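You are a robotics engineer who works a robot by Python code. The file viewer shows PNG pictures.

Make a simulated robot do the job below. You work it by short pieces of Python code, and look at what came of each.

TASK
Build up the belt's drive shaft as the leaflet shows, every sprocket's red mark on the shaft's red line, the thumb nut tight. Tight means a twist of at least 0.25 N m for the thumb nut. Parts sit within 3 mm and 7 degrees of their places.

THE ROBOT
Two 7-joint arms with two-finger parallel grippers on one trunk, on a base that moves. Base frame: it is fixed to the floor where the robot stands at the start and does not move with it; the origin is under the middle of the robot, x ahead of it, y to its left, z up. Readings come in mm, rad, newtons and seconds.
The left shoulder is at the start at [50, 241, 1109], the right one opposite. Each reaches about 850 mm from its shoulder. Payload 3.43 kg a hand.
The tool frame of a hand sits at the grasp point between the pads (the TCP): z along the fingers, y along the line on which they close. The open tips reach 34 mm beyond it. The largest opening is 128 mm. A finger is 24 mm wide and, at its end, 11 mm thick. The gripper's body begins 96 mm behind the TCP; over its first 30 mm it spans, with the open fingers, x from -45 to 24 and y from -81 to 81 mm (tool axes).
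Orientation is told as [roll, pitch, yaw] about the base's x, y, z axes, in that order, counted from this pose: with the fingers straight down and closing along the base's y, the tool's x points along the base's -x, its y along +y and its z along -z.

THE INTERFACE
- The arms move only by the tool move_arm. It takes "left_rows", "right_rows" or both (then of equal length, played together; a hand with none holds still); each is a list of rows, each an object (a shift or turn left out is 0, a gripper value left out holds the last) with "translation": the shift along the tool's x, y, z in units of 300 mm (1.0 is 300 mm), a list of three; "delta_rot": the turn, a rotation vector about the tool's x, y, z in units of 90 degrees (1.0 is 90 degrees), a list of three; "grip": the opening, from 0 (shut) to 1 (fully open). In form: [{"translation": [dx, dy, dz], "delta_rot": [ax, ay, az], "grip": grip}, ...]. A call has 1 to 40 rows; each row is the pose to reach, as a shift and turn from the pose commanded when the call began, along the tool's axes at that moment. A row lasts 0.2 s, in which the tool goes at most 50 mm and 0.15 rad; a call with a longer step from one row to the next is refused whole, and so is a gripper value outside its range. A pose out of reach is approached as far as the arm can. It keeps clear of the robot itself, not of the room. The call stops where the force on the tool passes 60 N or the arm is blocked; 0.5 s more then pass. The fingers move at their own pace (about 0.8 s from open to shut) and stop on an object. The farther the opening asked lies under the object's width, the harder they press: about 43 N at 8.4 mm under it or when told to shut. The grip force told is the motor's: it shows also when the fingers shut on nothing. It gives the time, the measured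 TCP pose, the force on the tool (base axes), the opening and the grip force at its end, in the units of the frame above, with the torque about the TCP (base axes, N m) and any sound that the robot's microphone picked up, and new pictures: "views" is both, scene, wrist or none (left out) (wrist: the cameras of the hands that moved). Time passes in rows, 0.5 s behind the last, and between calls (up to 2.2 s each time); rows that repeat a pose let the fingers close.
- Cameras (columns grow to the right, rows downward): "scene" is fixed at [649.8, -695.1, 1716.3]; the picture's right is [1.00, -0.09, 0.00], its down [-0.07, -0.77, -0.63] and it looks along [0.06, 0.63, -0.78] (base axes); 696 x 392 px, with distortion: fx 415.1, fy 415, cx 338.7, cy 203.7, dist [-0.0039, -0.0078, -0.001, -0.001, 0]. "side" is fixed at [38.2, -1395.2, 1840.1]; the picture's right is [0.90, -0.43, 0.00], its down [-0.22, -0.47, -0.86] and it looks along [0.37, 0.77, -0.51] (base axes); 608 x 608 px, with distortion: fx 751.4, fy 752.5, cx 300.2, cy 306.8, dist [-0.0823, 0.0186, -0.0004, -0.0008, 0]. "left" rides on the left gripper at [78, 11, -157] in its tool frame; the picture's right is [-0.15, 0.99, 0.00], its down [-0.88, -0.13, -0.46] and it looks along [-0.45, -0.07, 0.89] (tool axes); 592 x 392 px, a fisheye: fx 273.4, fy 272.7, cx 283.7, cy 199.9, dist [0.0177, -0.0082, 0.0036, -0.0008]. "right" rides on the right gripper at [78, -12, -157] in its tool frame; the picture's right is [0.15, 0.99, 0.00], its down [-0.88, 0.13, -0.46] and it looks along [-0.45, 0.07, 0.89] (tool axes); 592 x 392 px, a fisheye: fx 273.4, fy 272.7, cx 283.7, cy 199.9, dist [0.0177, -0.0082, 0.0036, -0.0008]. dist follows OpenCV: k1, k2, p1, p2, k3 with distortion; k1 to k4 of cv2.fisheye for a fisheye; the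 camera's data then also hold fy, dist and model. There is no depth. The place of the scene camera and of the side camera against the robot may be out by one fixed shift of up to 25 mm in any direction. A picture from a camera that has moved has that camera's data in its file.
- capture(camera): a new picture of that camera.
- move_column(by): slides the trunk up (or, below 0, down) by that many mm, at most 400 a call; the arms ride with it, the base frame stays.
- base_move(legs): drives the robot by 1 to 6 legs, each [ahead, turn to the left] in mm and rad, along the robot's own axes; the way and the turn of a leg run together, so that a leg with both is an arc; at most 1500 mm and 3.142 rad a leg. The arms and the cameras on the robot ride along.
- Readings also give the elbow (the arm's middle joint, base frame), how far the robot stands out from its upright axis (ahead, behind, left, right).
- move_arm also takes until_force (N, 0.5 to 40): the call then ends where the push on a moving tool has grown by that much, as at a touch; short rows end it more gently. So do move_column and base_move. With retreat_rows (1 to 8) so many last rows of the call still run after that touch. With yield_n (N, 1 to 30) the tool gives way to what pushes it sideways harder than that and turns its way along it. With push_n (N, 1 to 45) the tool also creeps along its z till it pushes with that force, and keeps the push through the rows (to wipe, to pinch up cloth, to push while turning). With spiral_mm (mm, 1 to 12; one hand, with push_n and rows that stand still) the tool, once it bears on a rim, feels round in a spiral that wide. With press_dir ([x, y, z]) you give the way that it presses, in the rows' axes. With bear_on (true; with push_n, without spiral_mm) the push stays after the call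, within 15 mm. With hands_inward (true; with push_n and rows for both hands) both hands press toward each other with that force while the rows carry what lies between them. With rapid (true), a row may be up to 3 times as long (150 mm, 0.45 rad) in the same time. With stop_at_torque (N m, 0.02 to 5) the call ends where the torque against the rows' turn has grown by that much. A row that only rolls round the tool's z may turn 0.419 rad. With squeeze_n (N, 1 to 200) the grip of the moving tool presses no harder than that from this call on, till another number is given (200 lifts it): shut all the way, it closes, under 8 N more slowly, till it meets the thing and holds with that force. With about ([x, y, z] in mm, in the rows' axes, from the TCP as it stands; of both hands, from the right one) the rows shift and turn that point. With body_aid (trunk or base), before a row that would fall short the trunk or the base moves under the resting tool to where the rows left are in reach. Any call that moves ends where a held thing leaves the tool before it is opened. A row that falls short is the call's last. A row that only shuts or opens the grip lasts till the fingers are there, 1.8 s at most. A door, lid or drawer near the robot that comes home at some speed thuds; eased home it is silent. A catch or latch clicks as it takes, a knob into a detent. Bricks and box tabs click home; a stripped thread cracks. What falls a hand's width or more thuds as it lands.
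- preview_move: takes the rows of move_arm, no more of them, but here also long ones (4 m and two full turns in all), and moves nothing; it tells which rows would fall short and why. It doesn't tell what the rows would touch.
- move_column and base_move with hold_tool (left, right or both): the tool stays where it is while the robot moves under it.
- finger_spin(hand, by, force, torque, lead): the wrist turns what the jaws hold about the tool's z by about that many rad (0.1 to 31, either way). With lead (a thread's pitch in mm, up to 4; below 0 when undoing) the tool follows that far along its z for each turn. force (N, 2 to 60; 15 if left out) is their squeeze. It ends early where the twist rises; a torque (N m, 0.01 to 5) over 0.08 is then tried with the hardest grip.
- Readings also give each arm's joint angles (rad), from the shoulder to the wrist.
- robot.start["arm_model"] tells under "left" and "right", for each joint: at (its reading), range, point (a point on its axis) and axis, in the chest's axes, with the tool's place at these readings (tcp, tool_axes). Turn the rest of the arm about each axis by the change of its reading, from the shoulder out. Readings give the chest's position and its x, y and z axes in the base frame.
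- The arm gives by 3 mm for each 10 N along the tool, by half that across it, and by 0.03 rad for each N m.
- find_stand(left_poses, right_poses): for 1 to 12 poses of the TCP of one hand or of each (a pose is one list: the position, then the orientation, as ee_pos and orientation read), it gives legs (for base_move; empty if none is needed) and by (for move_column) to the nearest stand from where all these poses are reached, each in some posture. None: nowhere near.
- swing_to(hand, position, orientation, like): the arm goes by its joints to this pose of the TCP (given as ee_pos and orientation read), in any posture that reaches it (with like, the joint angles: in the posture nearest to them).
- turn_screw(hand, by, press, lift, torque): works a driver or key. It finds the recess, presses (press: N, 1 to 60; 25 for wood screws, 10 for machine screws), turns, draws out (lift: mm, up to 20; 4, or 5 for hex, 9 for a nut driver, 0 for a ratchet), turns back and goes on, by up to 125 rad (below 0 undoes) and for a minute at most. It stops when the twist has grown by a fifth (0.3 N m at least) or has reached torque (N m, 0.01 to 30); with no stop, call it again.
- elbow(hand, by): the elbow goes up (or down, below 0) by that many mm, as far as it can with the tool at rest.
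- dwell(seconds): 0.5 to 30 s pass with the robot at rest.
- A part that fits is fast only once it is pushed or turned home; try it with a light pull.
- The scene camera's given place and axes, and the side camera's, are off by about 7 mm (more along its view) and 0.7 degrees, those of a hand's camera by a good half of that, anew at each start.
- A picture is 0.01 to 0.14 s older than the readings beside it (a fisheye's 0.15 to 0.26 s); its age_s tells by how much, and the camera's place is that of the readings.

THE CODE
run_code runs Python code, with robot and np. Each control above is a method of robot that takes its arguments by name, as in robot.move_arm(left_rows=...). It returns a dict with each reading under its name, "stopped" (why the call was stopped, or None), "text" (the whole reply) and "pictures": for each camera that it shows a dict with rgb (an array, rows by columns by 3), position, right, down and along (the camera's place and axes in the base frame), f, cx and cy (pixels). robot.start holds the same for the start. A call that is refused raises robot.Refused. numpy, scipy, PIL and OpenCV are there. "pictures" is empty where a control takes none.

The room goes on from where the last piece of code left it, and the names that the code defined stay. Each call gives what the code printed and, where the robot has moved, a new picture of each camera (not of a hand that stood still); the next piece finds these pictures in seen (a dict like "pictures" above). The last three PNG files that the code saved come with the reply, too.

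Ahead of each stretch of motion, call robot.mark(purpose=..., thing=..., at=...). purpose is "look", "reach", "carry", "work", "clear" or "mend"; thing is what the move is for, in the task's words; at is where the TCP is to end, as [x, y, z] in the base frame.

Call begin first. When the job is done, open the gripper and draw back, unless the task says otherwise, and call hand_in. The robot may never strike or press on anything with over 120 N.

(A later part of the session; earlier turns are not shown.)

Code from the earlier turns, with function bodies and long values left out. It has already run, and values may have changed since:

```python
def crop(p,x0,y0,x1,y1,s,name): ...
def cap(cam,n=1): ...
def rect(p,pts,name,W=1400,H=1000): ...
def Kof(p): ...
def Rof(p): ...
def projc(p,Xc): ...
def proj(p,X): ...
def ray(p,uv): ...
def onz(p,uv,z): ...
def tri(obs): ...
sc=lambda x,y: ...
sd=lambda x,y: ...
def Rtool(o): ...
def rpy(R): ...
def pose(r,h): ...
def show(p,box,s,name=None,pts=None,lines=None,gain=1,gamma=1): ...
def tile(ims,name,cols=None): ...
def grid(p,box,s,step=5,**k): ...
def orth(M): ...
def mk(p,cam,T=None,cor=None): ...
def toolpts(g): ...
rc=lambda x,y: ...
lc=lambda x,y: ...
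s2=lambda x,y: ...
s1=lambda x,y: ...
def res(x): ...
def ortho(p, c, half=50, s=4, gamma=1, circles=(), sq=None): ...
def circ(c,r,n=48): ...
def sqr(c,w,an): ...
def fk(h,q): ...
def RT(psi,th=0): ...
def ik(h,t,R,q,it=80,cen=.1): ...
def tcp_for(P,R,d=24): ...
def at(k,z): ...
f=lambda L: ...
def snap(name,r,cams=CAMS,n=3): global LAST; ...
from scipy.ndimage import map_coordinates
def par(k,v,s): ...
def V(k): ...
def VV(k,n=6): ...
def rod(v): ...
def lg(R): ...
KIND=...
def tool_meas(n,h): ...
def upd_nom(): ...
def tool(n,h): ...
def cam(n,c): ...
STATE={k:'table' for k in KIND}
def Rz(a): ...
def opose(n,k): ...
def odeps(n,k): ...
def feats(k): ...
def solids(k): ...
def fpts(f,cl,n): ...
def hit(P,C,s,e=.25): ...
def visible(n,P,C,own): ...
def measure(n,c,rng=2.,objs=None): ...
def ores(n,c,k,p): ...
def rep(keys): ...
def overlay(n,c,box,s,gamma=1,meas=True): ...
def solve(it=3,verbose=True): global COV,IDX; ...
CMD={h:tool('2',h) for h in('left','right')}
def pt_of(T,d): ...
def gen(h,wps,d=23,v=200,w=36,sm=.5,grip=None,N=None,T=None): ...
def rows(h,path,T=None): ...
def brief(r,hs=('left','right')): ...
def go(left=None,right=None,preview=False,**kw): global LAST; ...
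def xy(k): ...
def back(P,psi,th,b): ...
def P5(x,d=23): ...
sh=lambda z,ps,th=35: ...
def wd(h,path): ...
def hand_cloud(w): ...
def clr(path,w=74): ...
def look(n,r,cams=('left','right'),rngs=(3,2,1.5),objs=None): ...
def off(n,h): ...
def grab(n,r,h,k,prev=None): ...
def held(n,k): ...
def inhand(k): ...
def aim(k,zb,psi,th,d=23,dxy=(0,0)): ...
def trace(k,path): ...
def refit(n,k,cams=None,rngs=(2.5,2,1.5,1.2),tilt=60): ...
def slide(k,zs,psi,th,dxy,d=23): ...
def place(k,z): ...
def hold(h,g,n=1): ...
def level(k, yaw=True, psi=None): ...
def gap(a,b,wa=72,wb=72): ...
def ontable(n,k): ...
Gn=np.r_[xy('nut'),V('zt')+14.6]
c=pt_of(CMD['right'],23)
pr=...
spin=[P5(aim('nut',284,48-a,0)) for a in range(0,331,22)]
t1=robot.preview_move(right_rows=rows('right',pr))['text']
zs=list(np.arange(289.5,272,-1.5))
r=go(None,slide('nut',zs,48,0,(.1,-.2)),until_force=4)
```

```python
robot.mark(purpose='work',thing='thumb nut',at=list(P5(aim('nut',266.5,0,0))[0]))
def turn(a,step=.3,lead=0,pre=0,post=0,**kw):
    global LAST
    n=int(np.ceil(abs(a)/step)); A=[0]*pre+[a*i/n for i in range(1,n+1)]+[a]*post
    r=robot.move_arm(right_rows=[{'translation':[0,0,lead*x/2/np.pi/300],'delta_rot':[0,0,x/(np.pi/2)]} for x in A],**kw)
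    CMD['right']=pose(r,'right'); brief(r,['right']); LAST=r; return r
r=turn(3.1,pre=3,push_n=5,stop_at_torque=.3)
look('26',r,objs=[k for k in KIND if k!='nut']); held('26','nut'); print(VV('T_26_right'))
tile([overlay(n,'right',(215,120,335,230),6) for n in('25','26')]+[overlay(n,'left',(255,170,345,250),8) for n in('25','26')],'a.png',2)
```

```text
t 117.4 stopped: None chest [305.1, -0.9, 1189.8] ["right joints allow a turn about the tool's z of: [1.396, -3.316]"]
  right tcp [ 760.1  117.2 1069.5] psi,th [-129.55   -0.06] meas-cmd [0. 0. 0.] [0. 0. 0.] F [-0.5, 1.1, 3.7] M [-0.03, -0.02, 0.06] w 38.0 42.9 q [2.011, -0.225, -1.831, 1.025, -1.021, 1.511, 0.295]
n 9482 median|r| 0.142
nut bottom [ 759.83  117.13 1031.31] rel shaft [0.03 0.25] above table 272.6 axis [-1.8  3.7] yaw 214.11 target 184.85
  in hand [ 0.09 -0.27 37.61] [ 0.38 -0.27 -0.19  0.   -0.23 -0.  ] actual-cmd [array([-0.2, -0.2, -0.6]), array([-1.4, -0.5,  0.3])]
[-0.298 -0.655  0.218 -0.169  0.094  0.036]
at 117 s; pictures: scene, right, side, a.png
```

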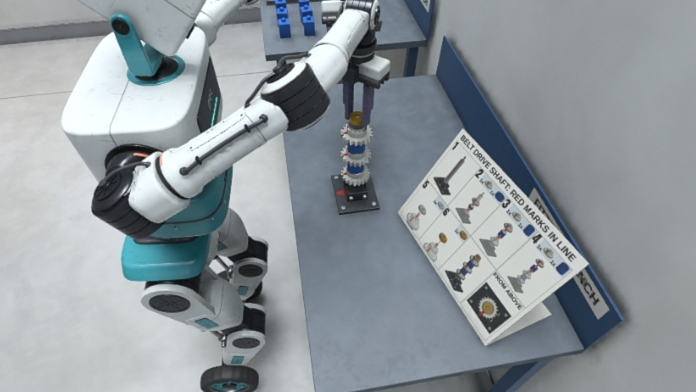

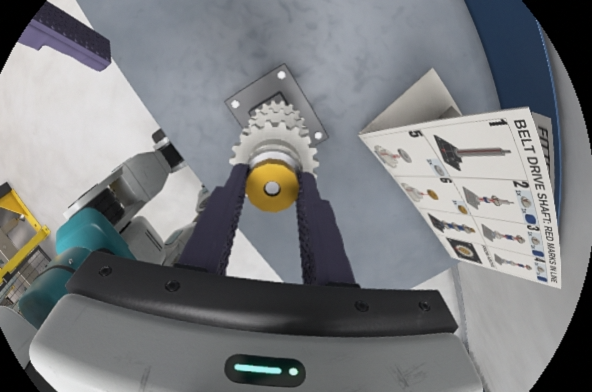

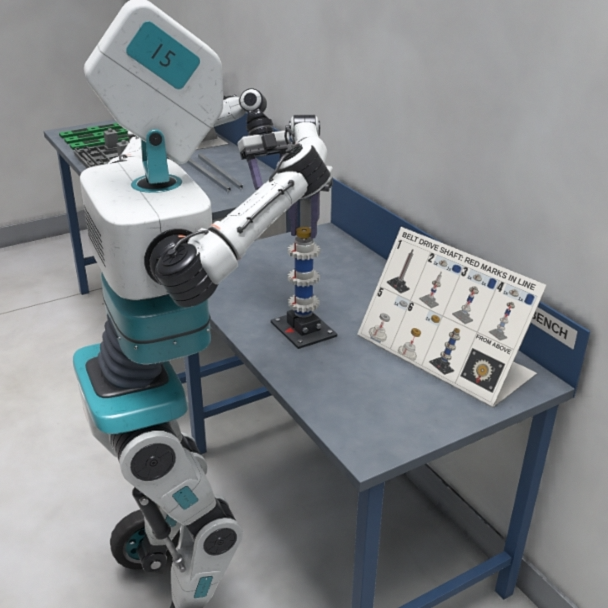

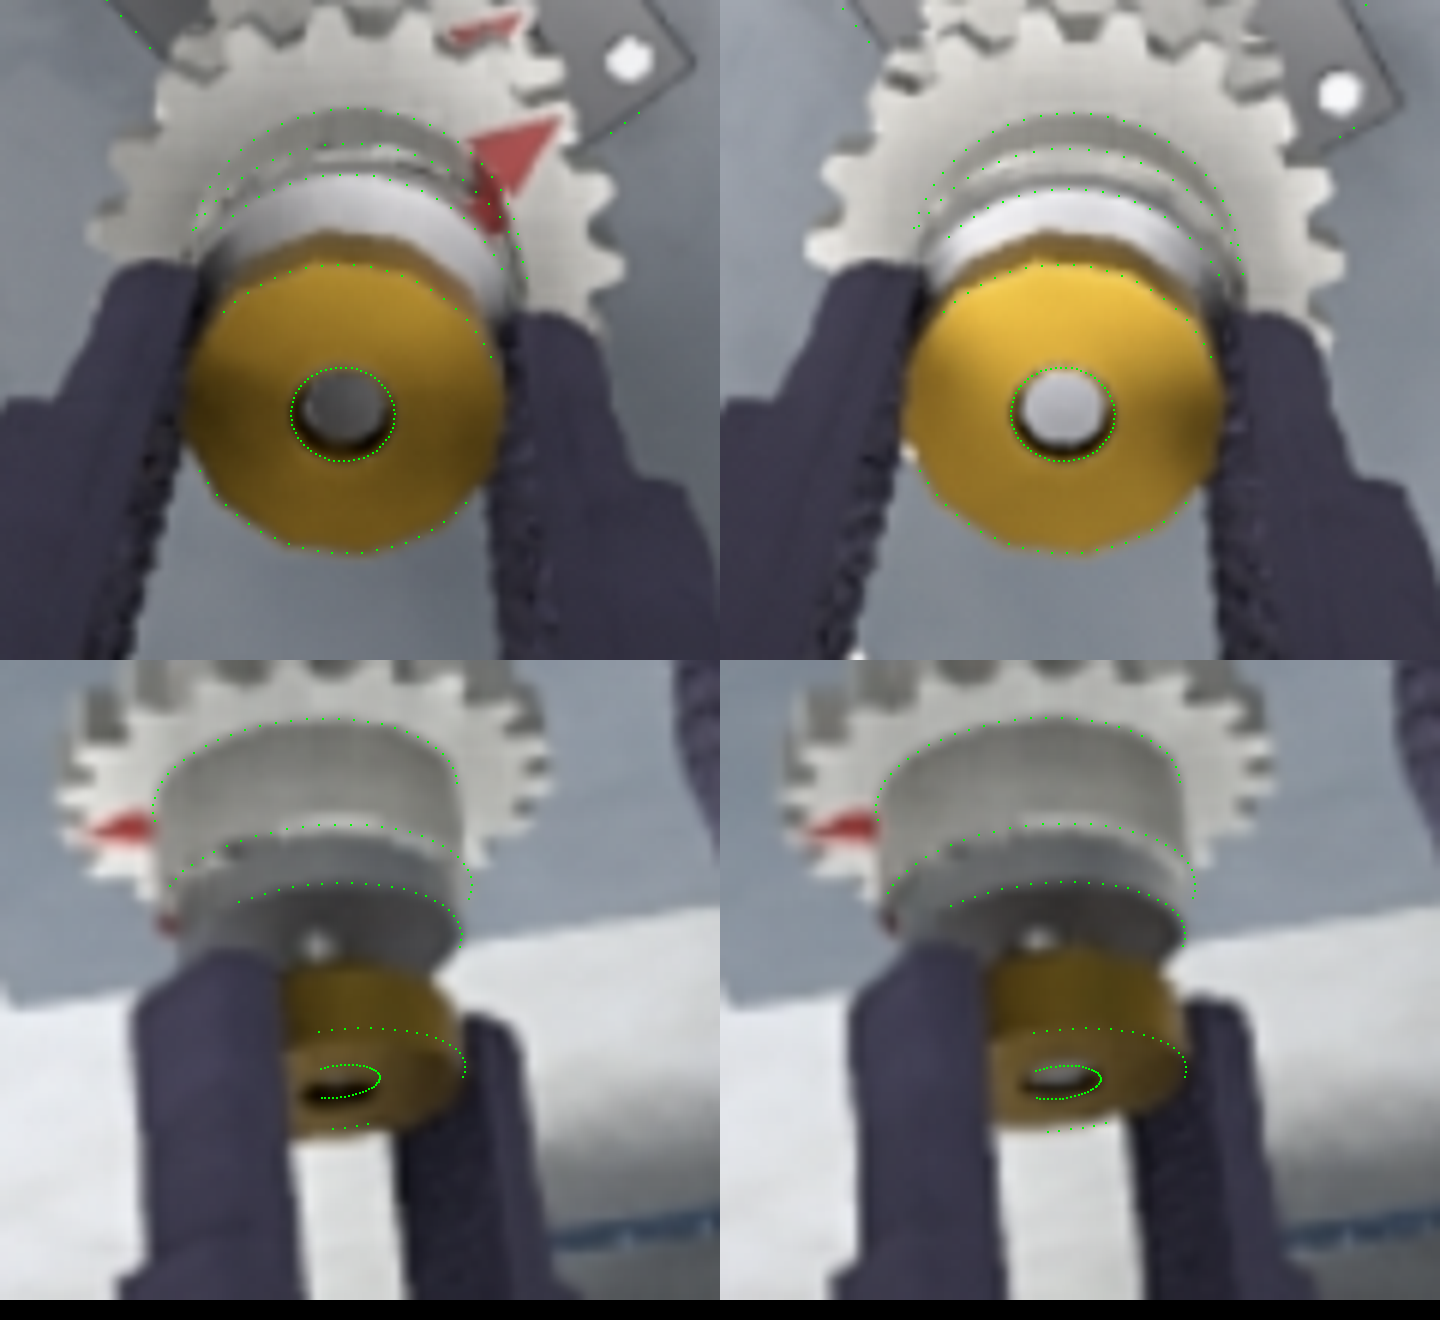

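```python
r=robot.finger_spin(hand='right',by=26,force=15,torque=.45,lead=1.75); print(r['text']); CMD['right']=pose(r,'right')
place('nut',267)
look('27',r,objs=[k for k in KIND if k!='nut'])
for rng in(2.5,2,1.5):
    for c in('left','right'): measure('27',c,rng)
    solve(verbose=False)
held('27','nut')
tile([overlay(n,'right',(215,120,335,230),6) for n in('26','27')]+[overlay(n,'left',(255,170,345,250),8) for n in('26','27')],'a.png',2)
```

```text
time: 174.3
left_ee_pos: [755.6, 277.3, 1099.3]
left_orientation: [-0.003, -0.606, -1.533]
left_force: [-0.1, -0.1, -0.3]
left_mean force: [0.06, -0.03, -0.12]
left_wrist_torque: [0.0, 0.0, 0.04]
left_grip_width: 74.0
left_finger_force: 0.1
left_joint angles: [1.569, 1.187, -1.244, 1.649, 2.121, -1.576, -0.981]
left_elbow: [491.7, 523.0, 1196.0]
right_ee_pos: [759.0, 116.4, 1063.0]
right_orientation: [-0.003, 0.01, 2.975]
right_force: [-0.4, -0.7, 0.4]
right_mean force: [-0.15, -0.24, -0.49]
right_wrist_torque: [-0.01, 0.01, -0.01]
right_grip_width: 58.6
right_finger_force: 0.1
right_joint angles: [1.859, -0.197, -1.609, 1.047, -1.29, 1.627, 1.415]
right_elbow: [643.5, -160.3, 1278.9]
trunk travel left (down, up): [-362.0, 39.0]
robot x, y, heading: [304.0, -0.5, 0.004]
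stands out: [551.0, 280.0, 585.0, 301.0]
chest position: [305.3, -0.9, 1189.9]
chest axes: [[1.0, 0.0017, 0.0], [-0.0017, 1.0, 0.0], [0.0, 0.0, 1.0]]
fingers rolled: 23.038
strokes: 8
n 9659 median|r| 0.143
nut bottom [ 760.    117.11 1024.82] rel shaft [0.2  0.17] above table 266.1 axis [0. 0.] yaw 184.86 target 184.86
at 174 s; pictures: scene, right, side, a.png
```

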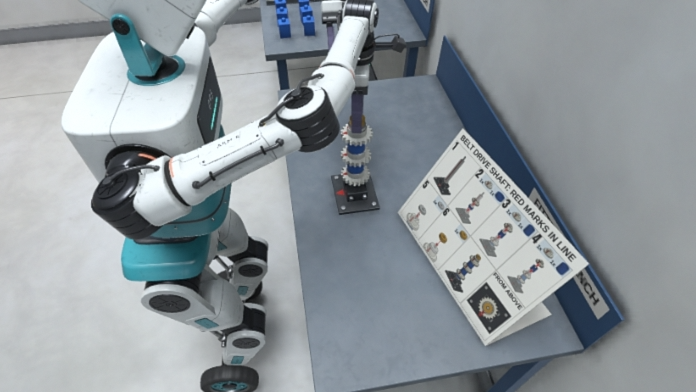

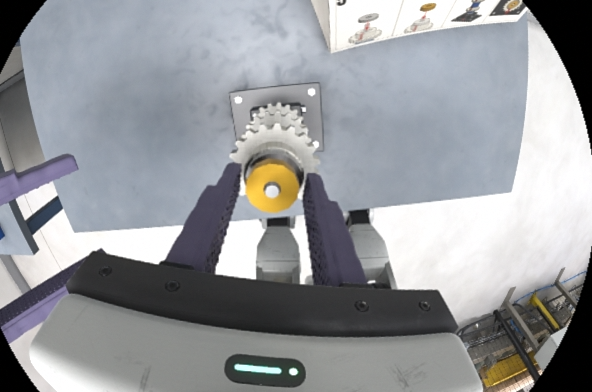

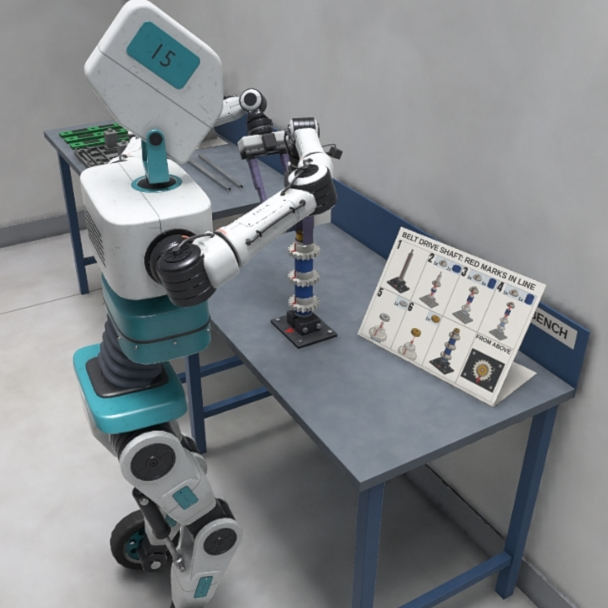

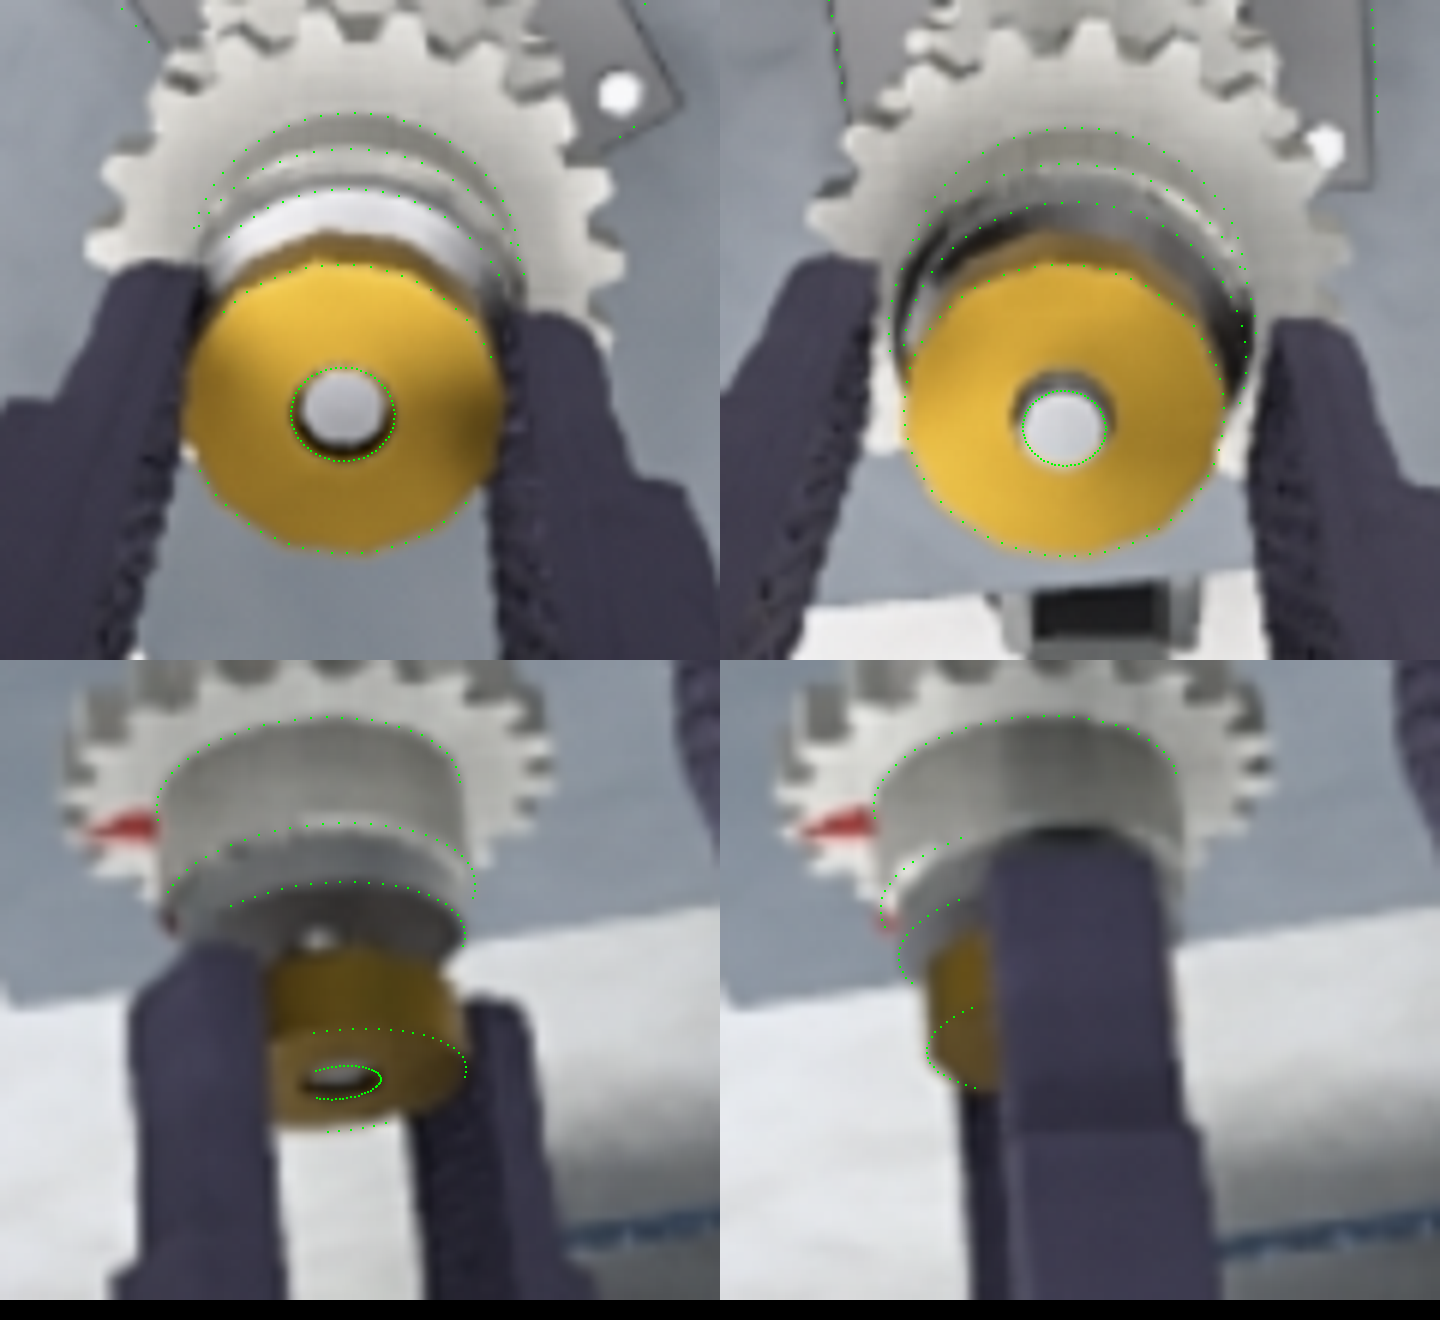

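```python
print({k:v for k,v in r.items() if k not in('text','pictures') and not k.startswith('left')})
```

```text
{'stopped': None, 'time': 174.3, 'right_ee_pos': [759.0, 116.4, 1063.0], 'right_orientation': [-0.003, 0.01, 2.975], 'right_force': [-0.4, -0.7, 0.4], 'right_mean force': [-0.15, -0.24, -0.49], 'right_wrist_torque': [-0.01, 0.01, -0.01], 'right_grip_width': 58.6, 'right_finger_force': 0.1, 'right_joint angles': [1.859, -0.197, -1.609, 1.047, -1.29, 1.627, 1.415], 'right_elbow': [643.5, -160.3, 1278.9], 'trunk travel left (down, up)': [-362.0, 39.0], 'robot x, y, heading': [304.0, -0.5, 0.004], 'stands out': [551.0, 280.0, 585.0, 301.0], 'chest position': [305.3, -0.9, 1189.9], 'chest axes': [[1.0, 0.0017, 0.0], [-0.0017, 1.0, 0.0], [0.0, 0.0, 1.0]], 'fingers rolled': 23.038, 'strokes': 8}
at 174 s; pictures: none, as the robot has not moved
```

```python
r=robot.finger_spin(hand='right',by=9,force=15,torque=.45,lead=1.75); print(r['stopped']); print('\n'.join(l for l in r['text'].split('\n') if not l.startswith('left'))); CMD['right']=pose(r,'right')
key='ON_nut2_'
for i,(v,s) in enumerate([(0,.5),(0,.5),(266,2),(0,2)]): par(f'{key}{i}',v,s)
STATE['nut']=('on',key)
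look('28',r); held('28','nut'); held('27','nut'); held('28','wash')
tile([overlay(n,'right',(215,120,335,230),6) for n in('27','28')]+[overlay(n,'left',(255,170,345,250),8) for n in('27','28')],'a.png',2)
```

```text
None
time: 204.7
right_ee_pos: [760.9, 118.2, 1060.6]
right_orientation: [0.011, 0.011, -2.879]
right_force: [1.3, 0.4, -0.8]
right_mean force: [0.02, -0.46, -0.09]
right_wrist_torque: [-0.03, 0.0, -0.02]
right_grip_width: 58.4
right_finger_force: 0.0
right_joint angles: [1.829, -0.206, -1.573, 1.037, -1.339, 1.656, 0.988]
right_elbow: [646.9, -158.3, 1267.8]
trunk travel left (down, up): [-362.0, 39.0]
robot x, y, heading: [304.0, -0.5, 0.004]
stands out: [548.0, 280.0, 585.0, 301.0]
chest position: [305.3, -0.8, 1189.9]
chest axes: [[1.0, 0.0018, 0.0], [-0.0018, 1.0, 0.0], [0.0, 0.0, 1.0]]
fingers rolled: 9.006
strokes: 4
n 9914 median|r| 0.145
nut bottom [ 760.25  117.21 1024.9 ] rel shaft [0.44 0.2 ] above table 266.1 axis [0. 0.] yaw 184.86 target 184.86
nut bottom [ 760.02  117.19 1024.86] rel shaft [0.2  0.18] above table 266.0 axis [0. 0.] yaw 184.86 target 184.86
wash bottom [ 759.66  116.43 1017.19] rel shaft [-0.16 -0.57] above table 258.4 axis [0. 0.] yaw 184.86 target 184.86
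at 205 s; pictures: scene, right, side, a.png
```

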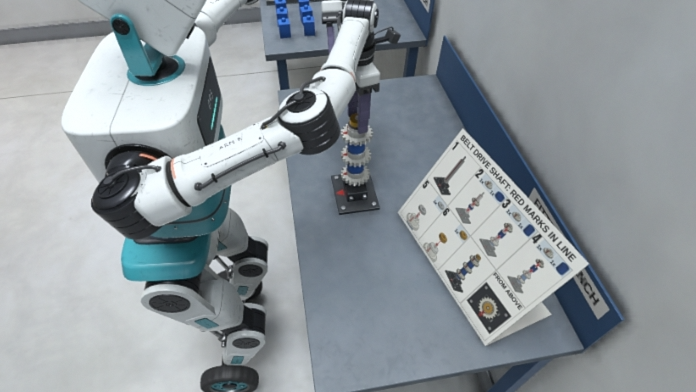

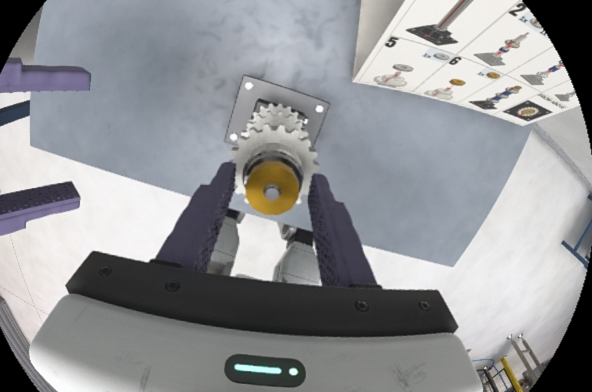

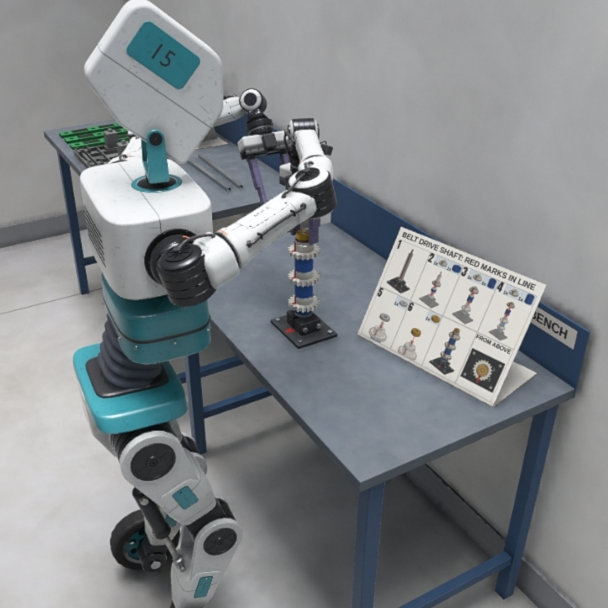

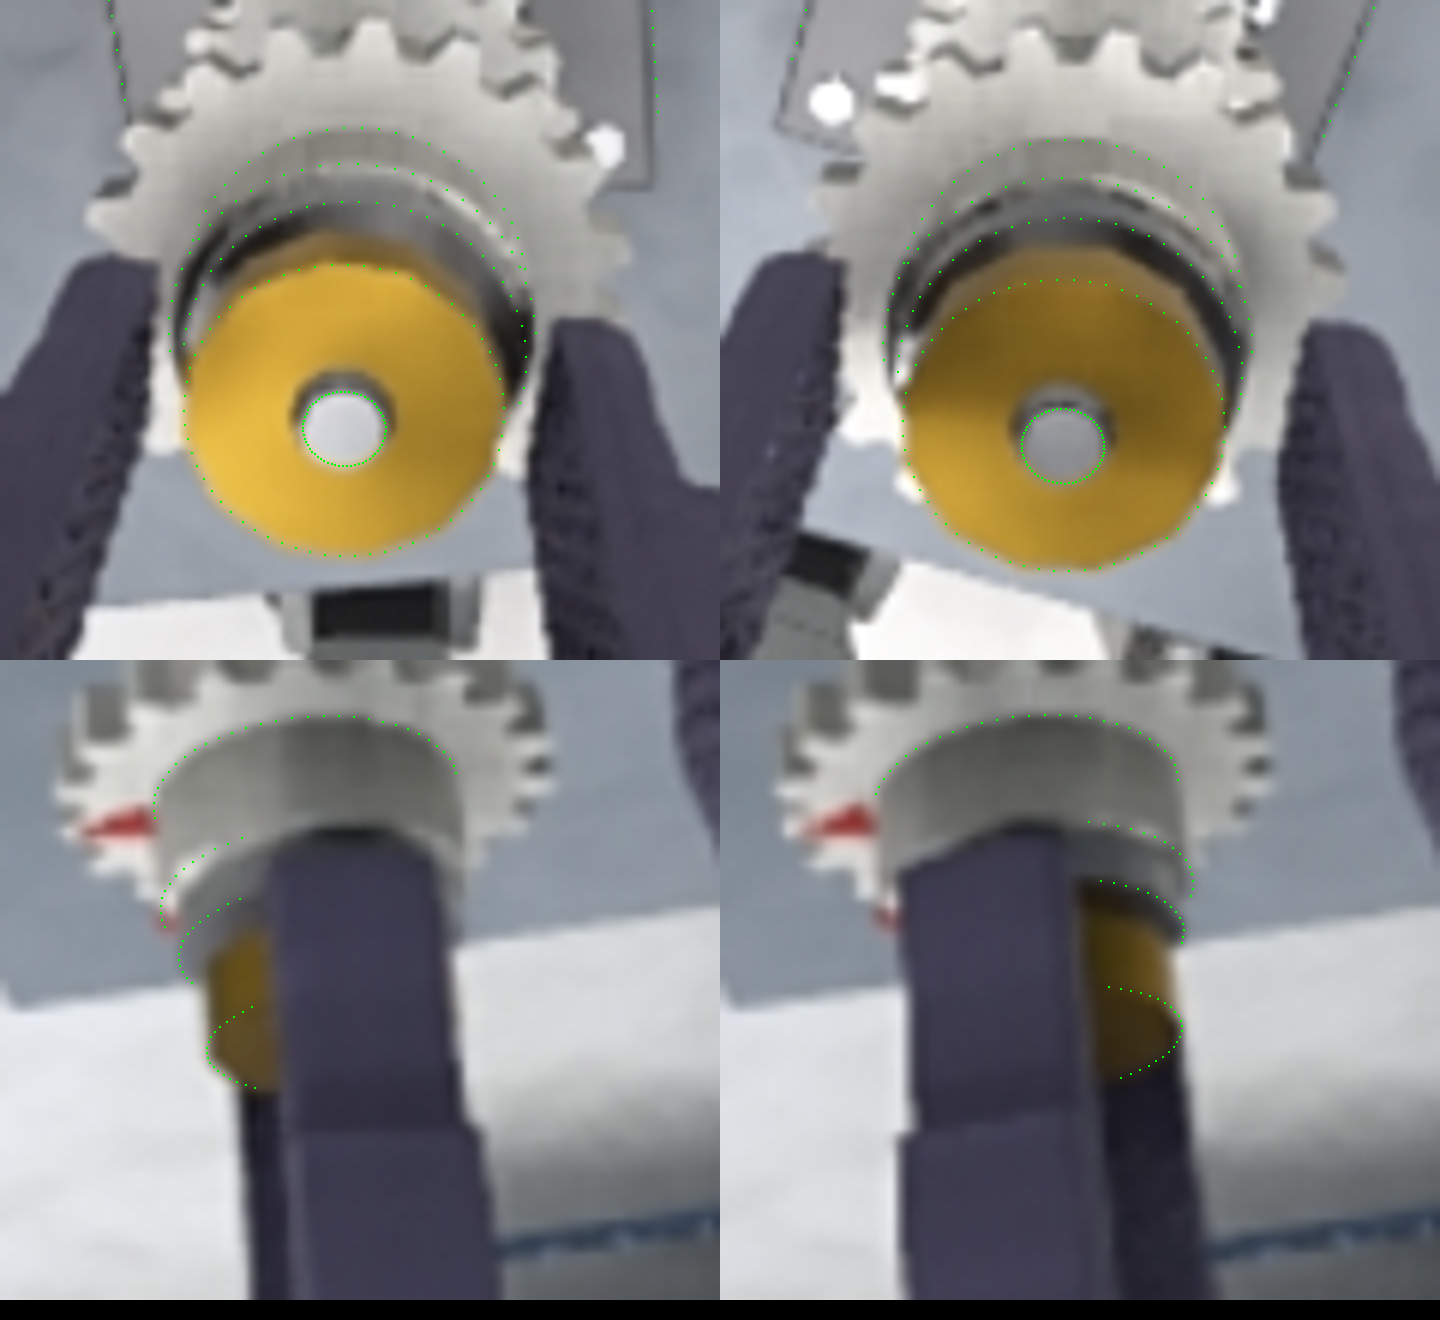

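```python
def facets(n):
    p=cam(n,'right'); t,R=opose(n,'nut'); c=t+R[:,2]*V('n_h'); a=np.radians(np.arange(0,360,2)); rr=np.arange(17,22,.05)
    P=c+np.stack([np.cos(a)[:,None]*rr,np.sin(a)[:,None]*rr,0*a[:,None]*rr],-1).reshape(-1,3)
    uv=proj(p,P); im=p['rgb'].astype(float); I=map_coordinates(im[...,0]-im[...,2],[uv[:,1],uv[:,0]],order=3).reshape(len(a),-1)
    re=rr[np.argmax(-np.gradient(I,axis=1),1)]; ok=np.abs(re-19.5)<1.2
    A=np.c_[a*0+1,np.cos(a),np.sin(a),np.cos(2*a),np.sin(2*a),np.cos(12*a),np.sin(12*a)]
    x=np.linalg.lstsq(A[ok],re[ok],rcond=None)[0]; v=np.degrees(np.arctan2(x[6],x[5]))/12; ps=pt_of(tool(n,'right'),0)[3]
    print(n,'amp %.2f vertex %.1f hand %.1f flat-hand %.1f'%(np.hypot(x[5],x[6]),v%30,ps,(v+15-ps+15)%30-15))
    return ortho(p,c,26,7)
tile([facets(n) for n in('25','26','27','28')],'a.png')
for n in('26','27','28'):
    t,R=tool(n,'right'); print(t+R[:,2]*34-np.r_[xy('shaft'),V('zt')],R[:,2]*1000)
tile([show(cam(n,'side'),(275,215,335,275),8) for n in('26','27','28')]+[show(cam(n,'scene'),(328,95,388,155),8) for n in('26','27','28')],'b.png',3)
```

```text
25 amp 0.27 vertex 3.3 hand 48.0 flat-hand 0.3
26 amp 0.24 vertex 5.4 hand -129.5 flat-hand -0.1
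27 amp 0.22 vertex 6.4 hand 170.5 flat-hand 0.9
28 amp 0.24 vertex 7.1 hand -164.9 flat-hand 7.0
[  0.261   0.052 276.04 ] [   2.575   -1.833 -999.995]
[  0.055   0.124 268.63 ] [  11.372    0.292 -999.935]
[  1.442   0.328 266.847] [  13.013   -8.667 -999.878]
at 205 s; pictures: a.png, b.png
```

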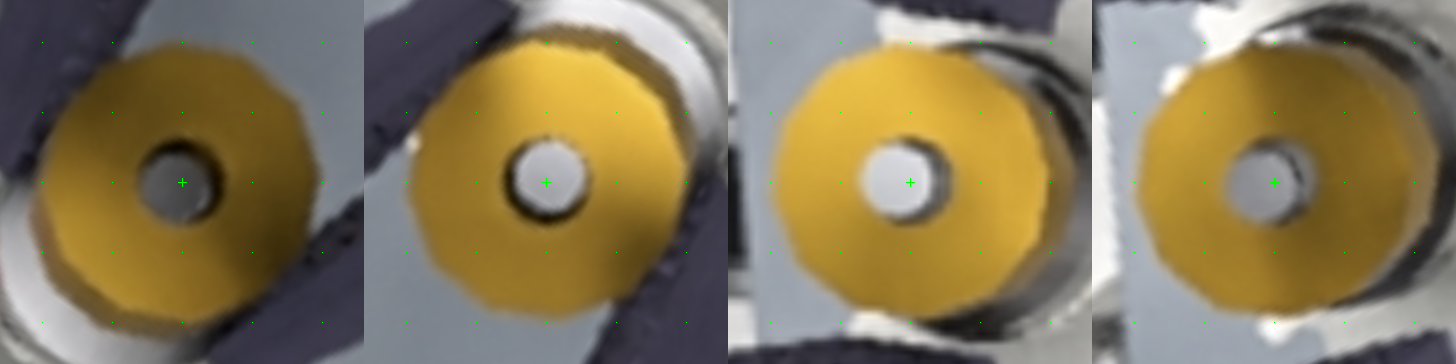

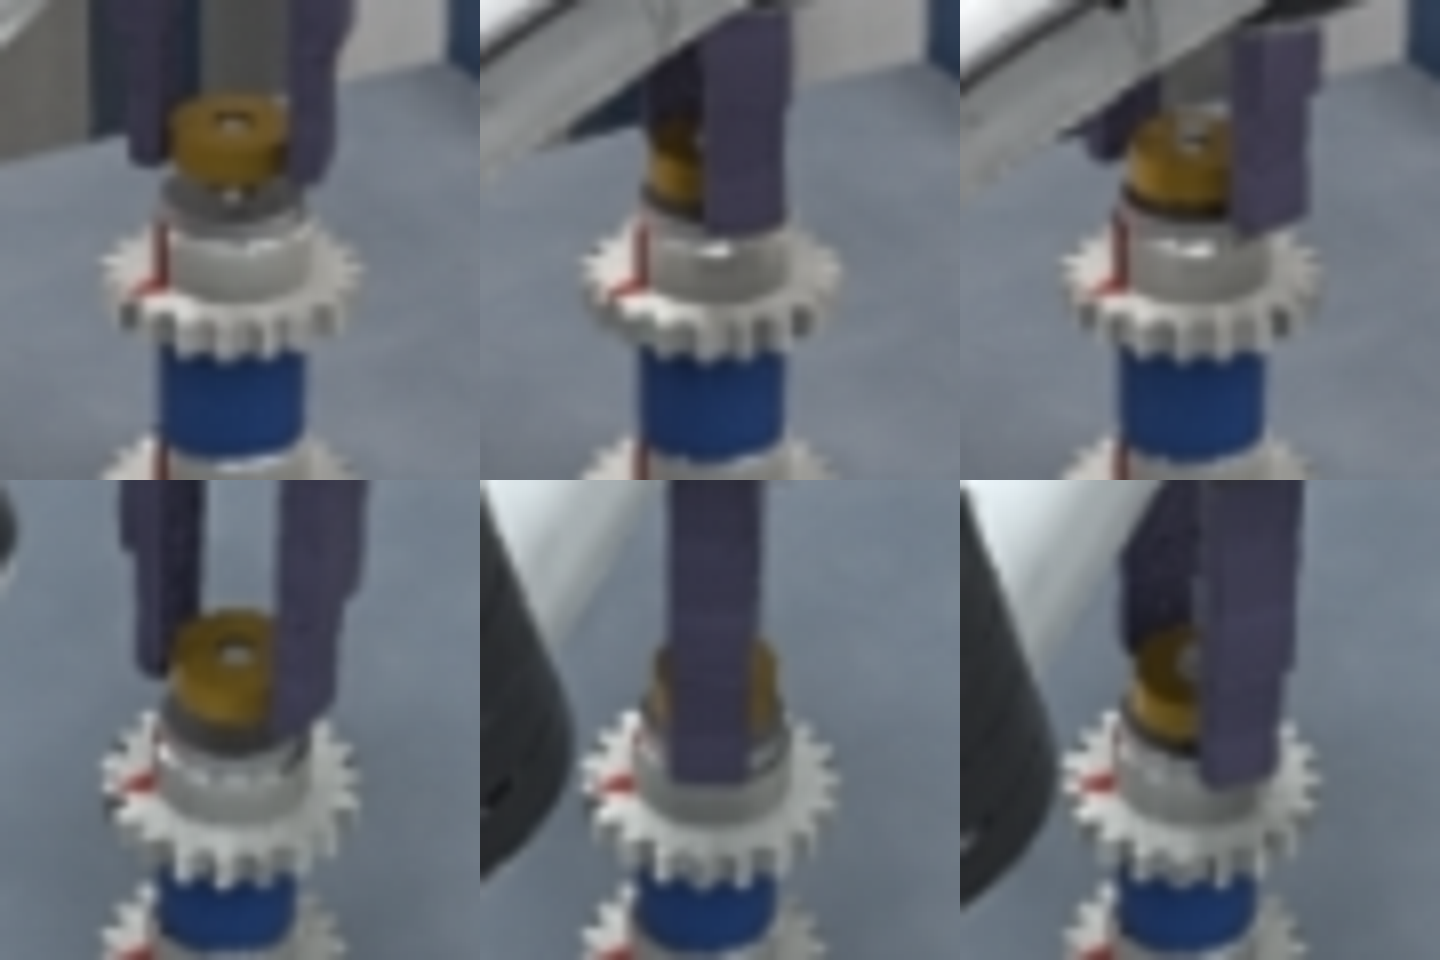

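```python
robot.mark(purpose='work',thing='thumb nut',at=[759.8,117,V('zt')+270.5+34])
CMD['right']=tool('28','right')
pr=gen('right',[[V('shaft_x'),V('shaft_y'),V('zt')+270.5,-127.9,0]],d=34,w=38,sm=.3)
pr+=[(pr[-1][0],pr[-1][1],24)]*3
r=go(None,pr,squeeze_n=28)
A=np.cumsum([.006]*10+[.012]*5+[.02]*5+[.035]*20)
r=robot.move_arm(right_rows=[{'delta_rot':[0,0,float(x/(np.pi/2))]} for x in A],stop_at_torque=.38); brief(r,['right']); CMD['right']=pose(r,'right')
look('29',r); im=facets('29')
tile([im,overlay('29','right',(215,120,335,230),5),overlay('29','left',(255,170,345,250),6)],'a.png')
```

```text
t 208.2 stopped: None chest [305.3, -0.9, 1189.8] ['left_mean force: [-0.06, -0.03, 0.1]', 'right_mean force: [0.33, -0.05, -0.07]', "right joints allow a turn about the tool's z of: [2.618, -3.316]"]
  right tcp [ 757.9  117.1 1064.4] psi,th [-127.77    0.17] meas-cmd [-1.9  0.1  1.1] [-4.8 -1.3  2.3] F [0.4, -1.3, 0.9] M [0.0, 0.01, 0.03] w 38.4 25.5 q [1.813, -0.201, -1.534, 1.037, -1.363, 1.682, 0.342]
t 210.2 stopped: stopped in row 5 (right hand): the torque grew by the amount asked; the commanded pose is now the measured one chest [305.3, -0.9, 1189.9] ["right joints allow a turn about the tool's z of: [2.618, -3.316]", 'stopped in row 5 (right hand): the torque grew by the amount asked; the commanded pose is now the measured one']
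  right tcp [ 757.9  117.2 1064.4] psi,th [-128.51    0.23] meas-cmd [-1.9  0.2  1.1] [ -5.    0.1 -10.7] F [0.8, -0.2, -0.2] M [-0.02, 0.0, 0.01] w 38.4 25.3 q [1.813, -0.202, -1.534, 1.033, -1.361, 1.684, 0.354]
n 10134 median|r| 0.145
29 amp 0.28 vertex 6.8 hand -128.5 flat-hand 0.4
at 210 s; pictures: scene, right, side, a.png
```

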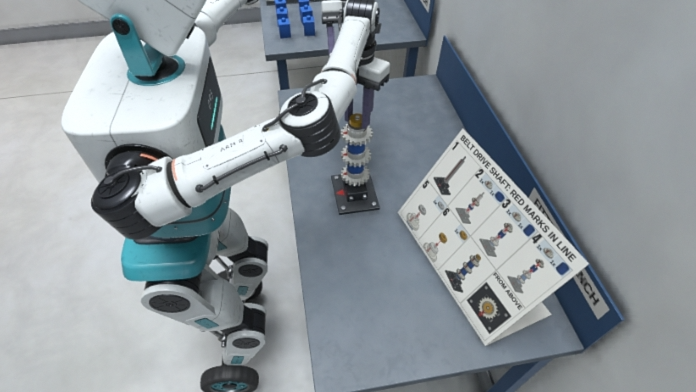

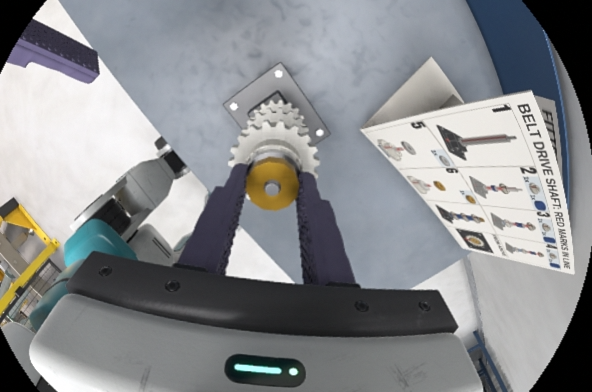

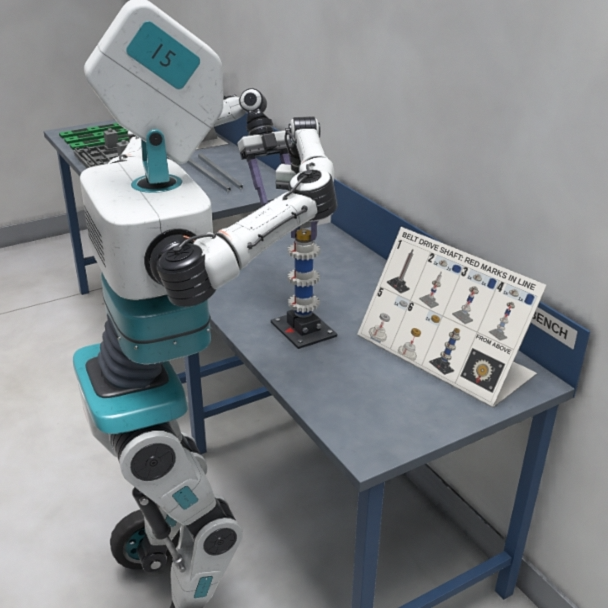

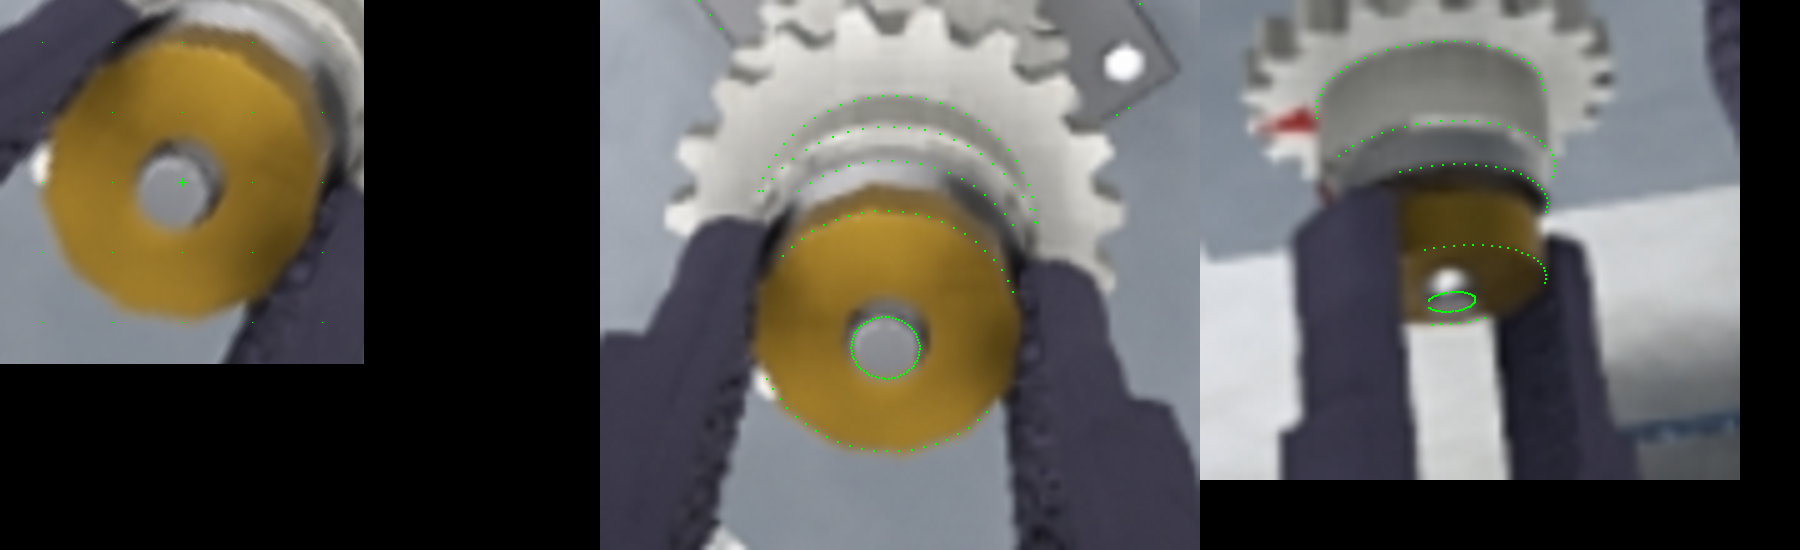

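```python
c=pt_of(CMD['right'],23)
pr=gen('right',[[c[0],c[1]-3,c[2]+42,c[3]+3,0],[745,-50,1095,-75,0]],v=[100,160],w=38,grip=74)
t1=robot.preview_move(right_rows=rows('right',pr))['text'];print(t1)
if 'every row' in t1:
    robot.mark(purpose='clear',thing='thumb nut',at=list(pr[-1][0]))
    r=go(None,hold('right',74)+pr,squeeze_n=200)
    for k,z in[('short',60),('sprB',78),('longL',108),('sprA',153),('longR',183),('sprC',228),('wash',258),('nut',266)]:
        key=f'FIN_{k}_'
        for i,(v,s) in enumerate([(0,1),(0,1),(z,3),(0,3)]): par(f'{key}{i}',v,s)
        STATE[k]=('on',key)
    look('30',r)
    for k in KIND:
        if k!='shaft': rep([f'FIN_{k}_{i}' for i in range(3)])
    def marks(cn):
        p=cam('30',cn); P=[]
        for k in('sprB','sprA','sprC'):
            t,_=opose('30',k); R=Rz(V('shaft_a')+180); P+=[t+R@[x,0,z] for x,z in[(37,11),(31,11),(25,11),(25,20),(25,29)]]
        uv=proj(p,np.array(P)); u=proj(p,np.array([[*xy('shaft'),V('zt')+z] for z in(0,290)]))
        b=[u[:,0].min()-45,u[:,1].min()-35,u[:,0].max()+45,u[:,1].max()+35]
        return show(p,b,5,pts=uv)
    tile([marks('left'),marks('right')],'a.png'); tile([marks('scene'),marks('side')],'b.png')
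```

```text
every row is in reach
t 213.7 stopped: None chest [305.2, -1.0, 1190.3] ["right joints allow a turn about the tool's z of: [4.189, -2.443]"]
  right tcp [ 746.2  -50.7 1119.4] psi,th [-75.06  -0.06] meas-cmd [ 1.2 -0.7  1.4] [ 2.5 -5.5 -1. ] F [0.7, 1.0, 0.0] M [0.01, -0.01, -0.02] w 74.7 0.1 q [1.897, 0.339, -1.475, 1.559, -1.264, 1.77, -0.564]
n 10367 median|r| 0.146
FIN_short_0 0.00(1.00); FIN_short_1 0.00(1.00); FIN_short_2 60.00(3.00)
FIN_longL_0 0.00(1.00); FIN_longL_1 0.00(1.00); FIN_longL_2 108.00(3.00)
FIN_longR_0 -0.09(0.39); FIN_longR_1 0.00(0.98); FIN_longR_2 183.00(3.00)
FIN_sprA_0 -0.38(0.34); FIN_sprA_1 0.14(0.94); FIN_sprA_2 153.22(0.98)
FIN_sprB_0 0.23(0.36); FIN_sprB_1 0.06(0.92); FIN_sprB_2 78.27(1.20)
FIN_sprC_0 0.03(0.27); FIN_sprC_1 -0.20(0.35); FIN_sprC_2 227.81(0.44)
FIN_wash_0 -0.36(0.30); FIN_wash_1 -0.60(0.37); FIN_wash_2 257.77(0.45)
FIN_nut_0 0.12(0.27); FIN_nut_1 -0.11(0.38); FIN_nut_2 265.96(0.39)
at 214 s; pictures: scene, right, side, a.png, b.png
```

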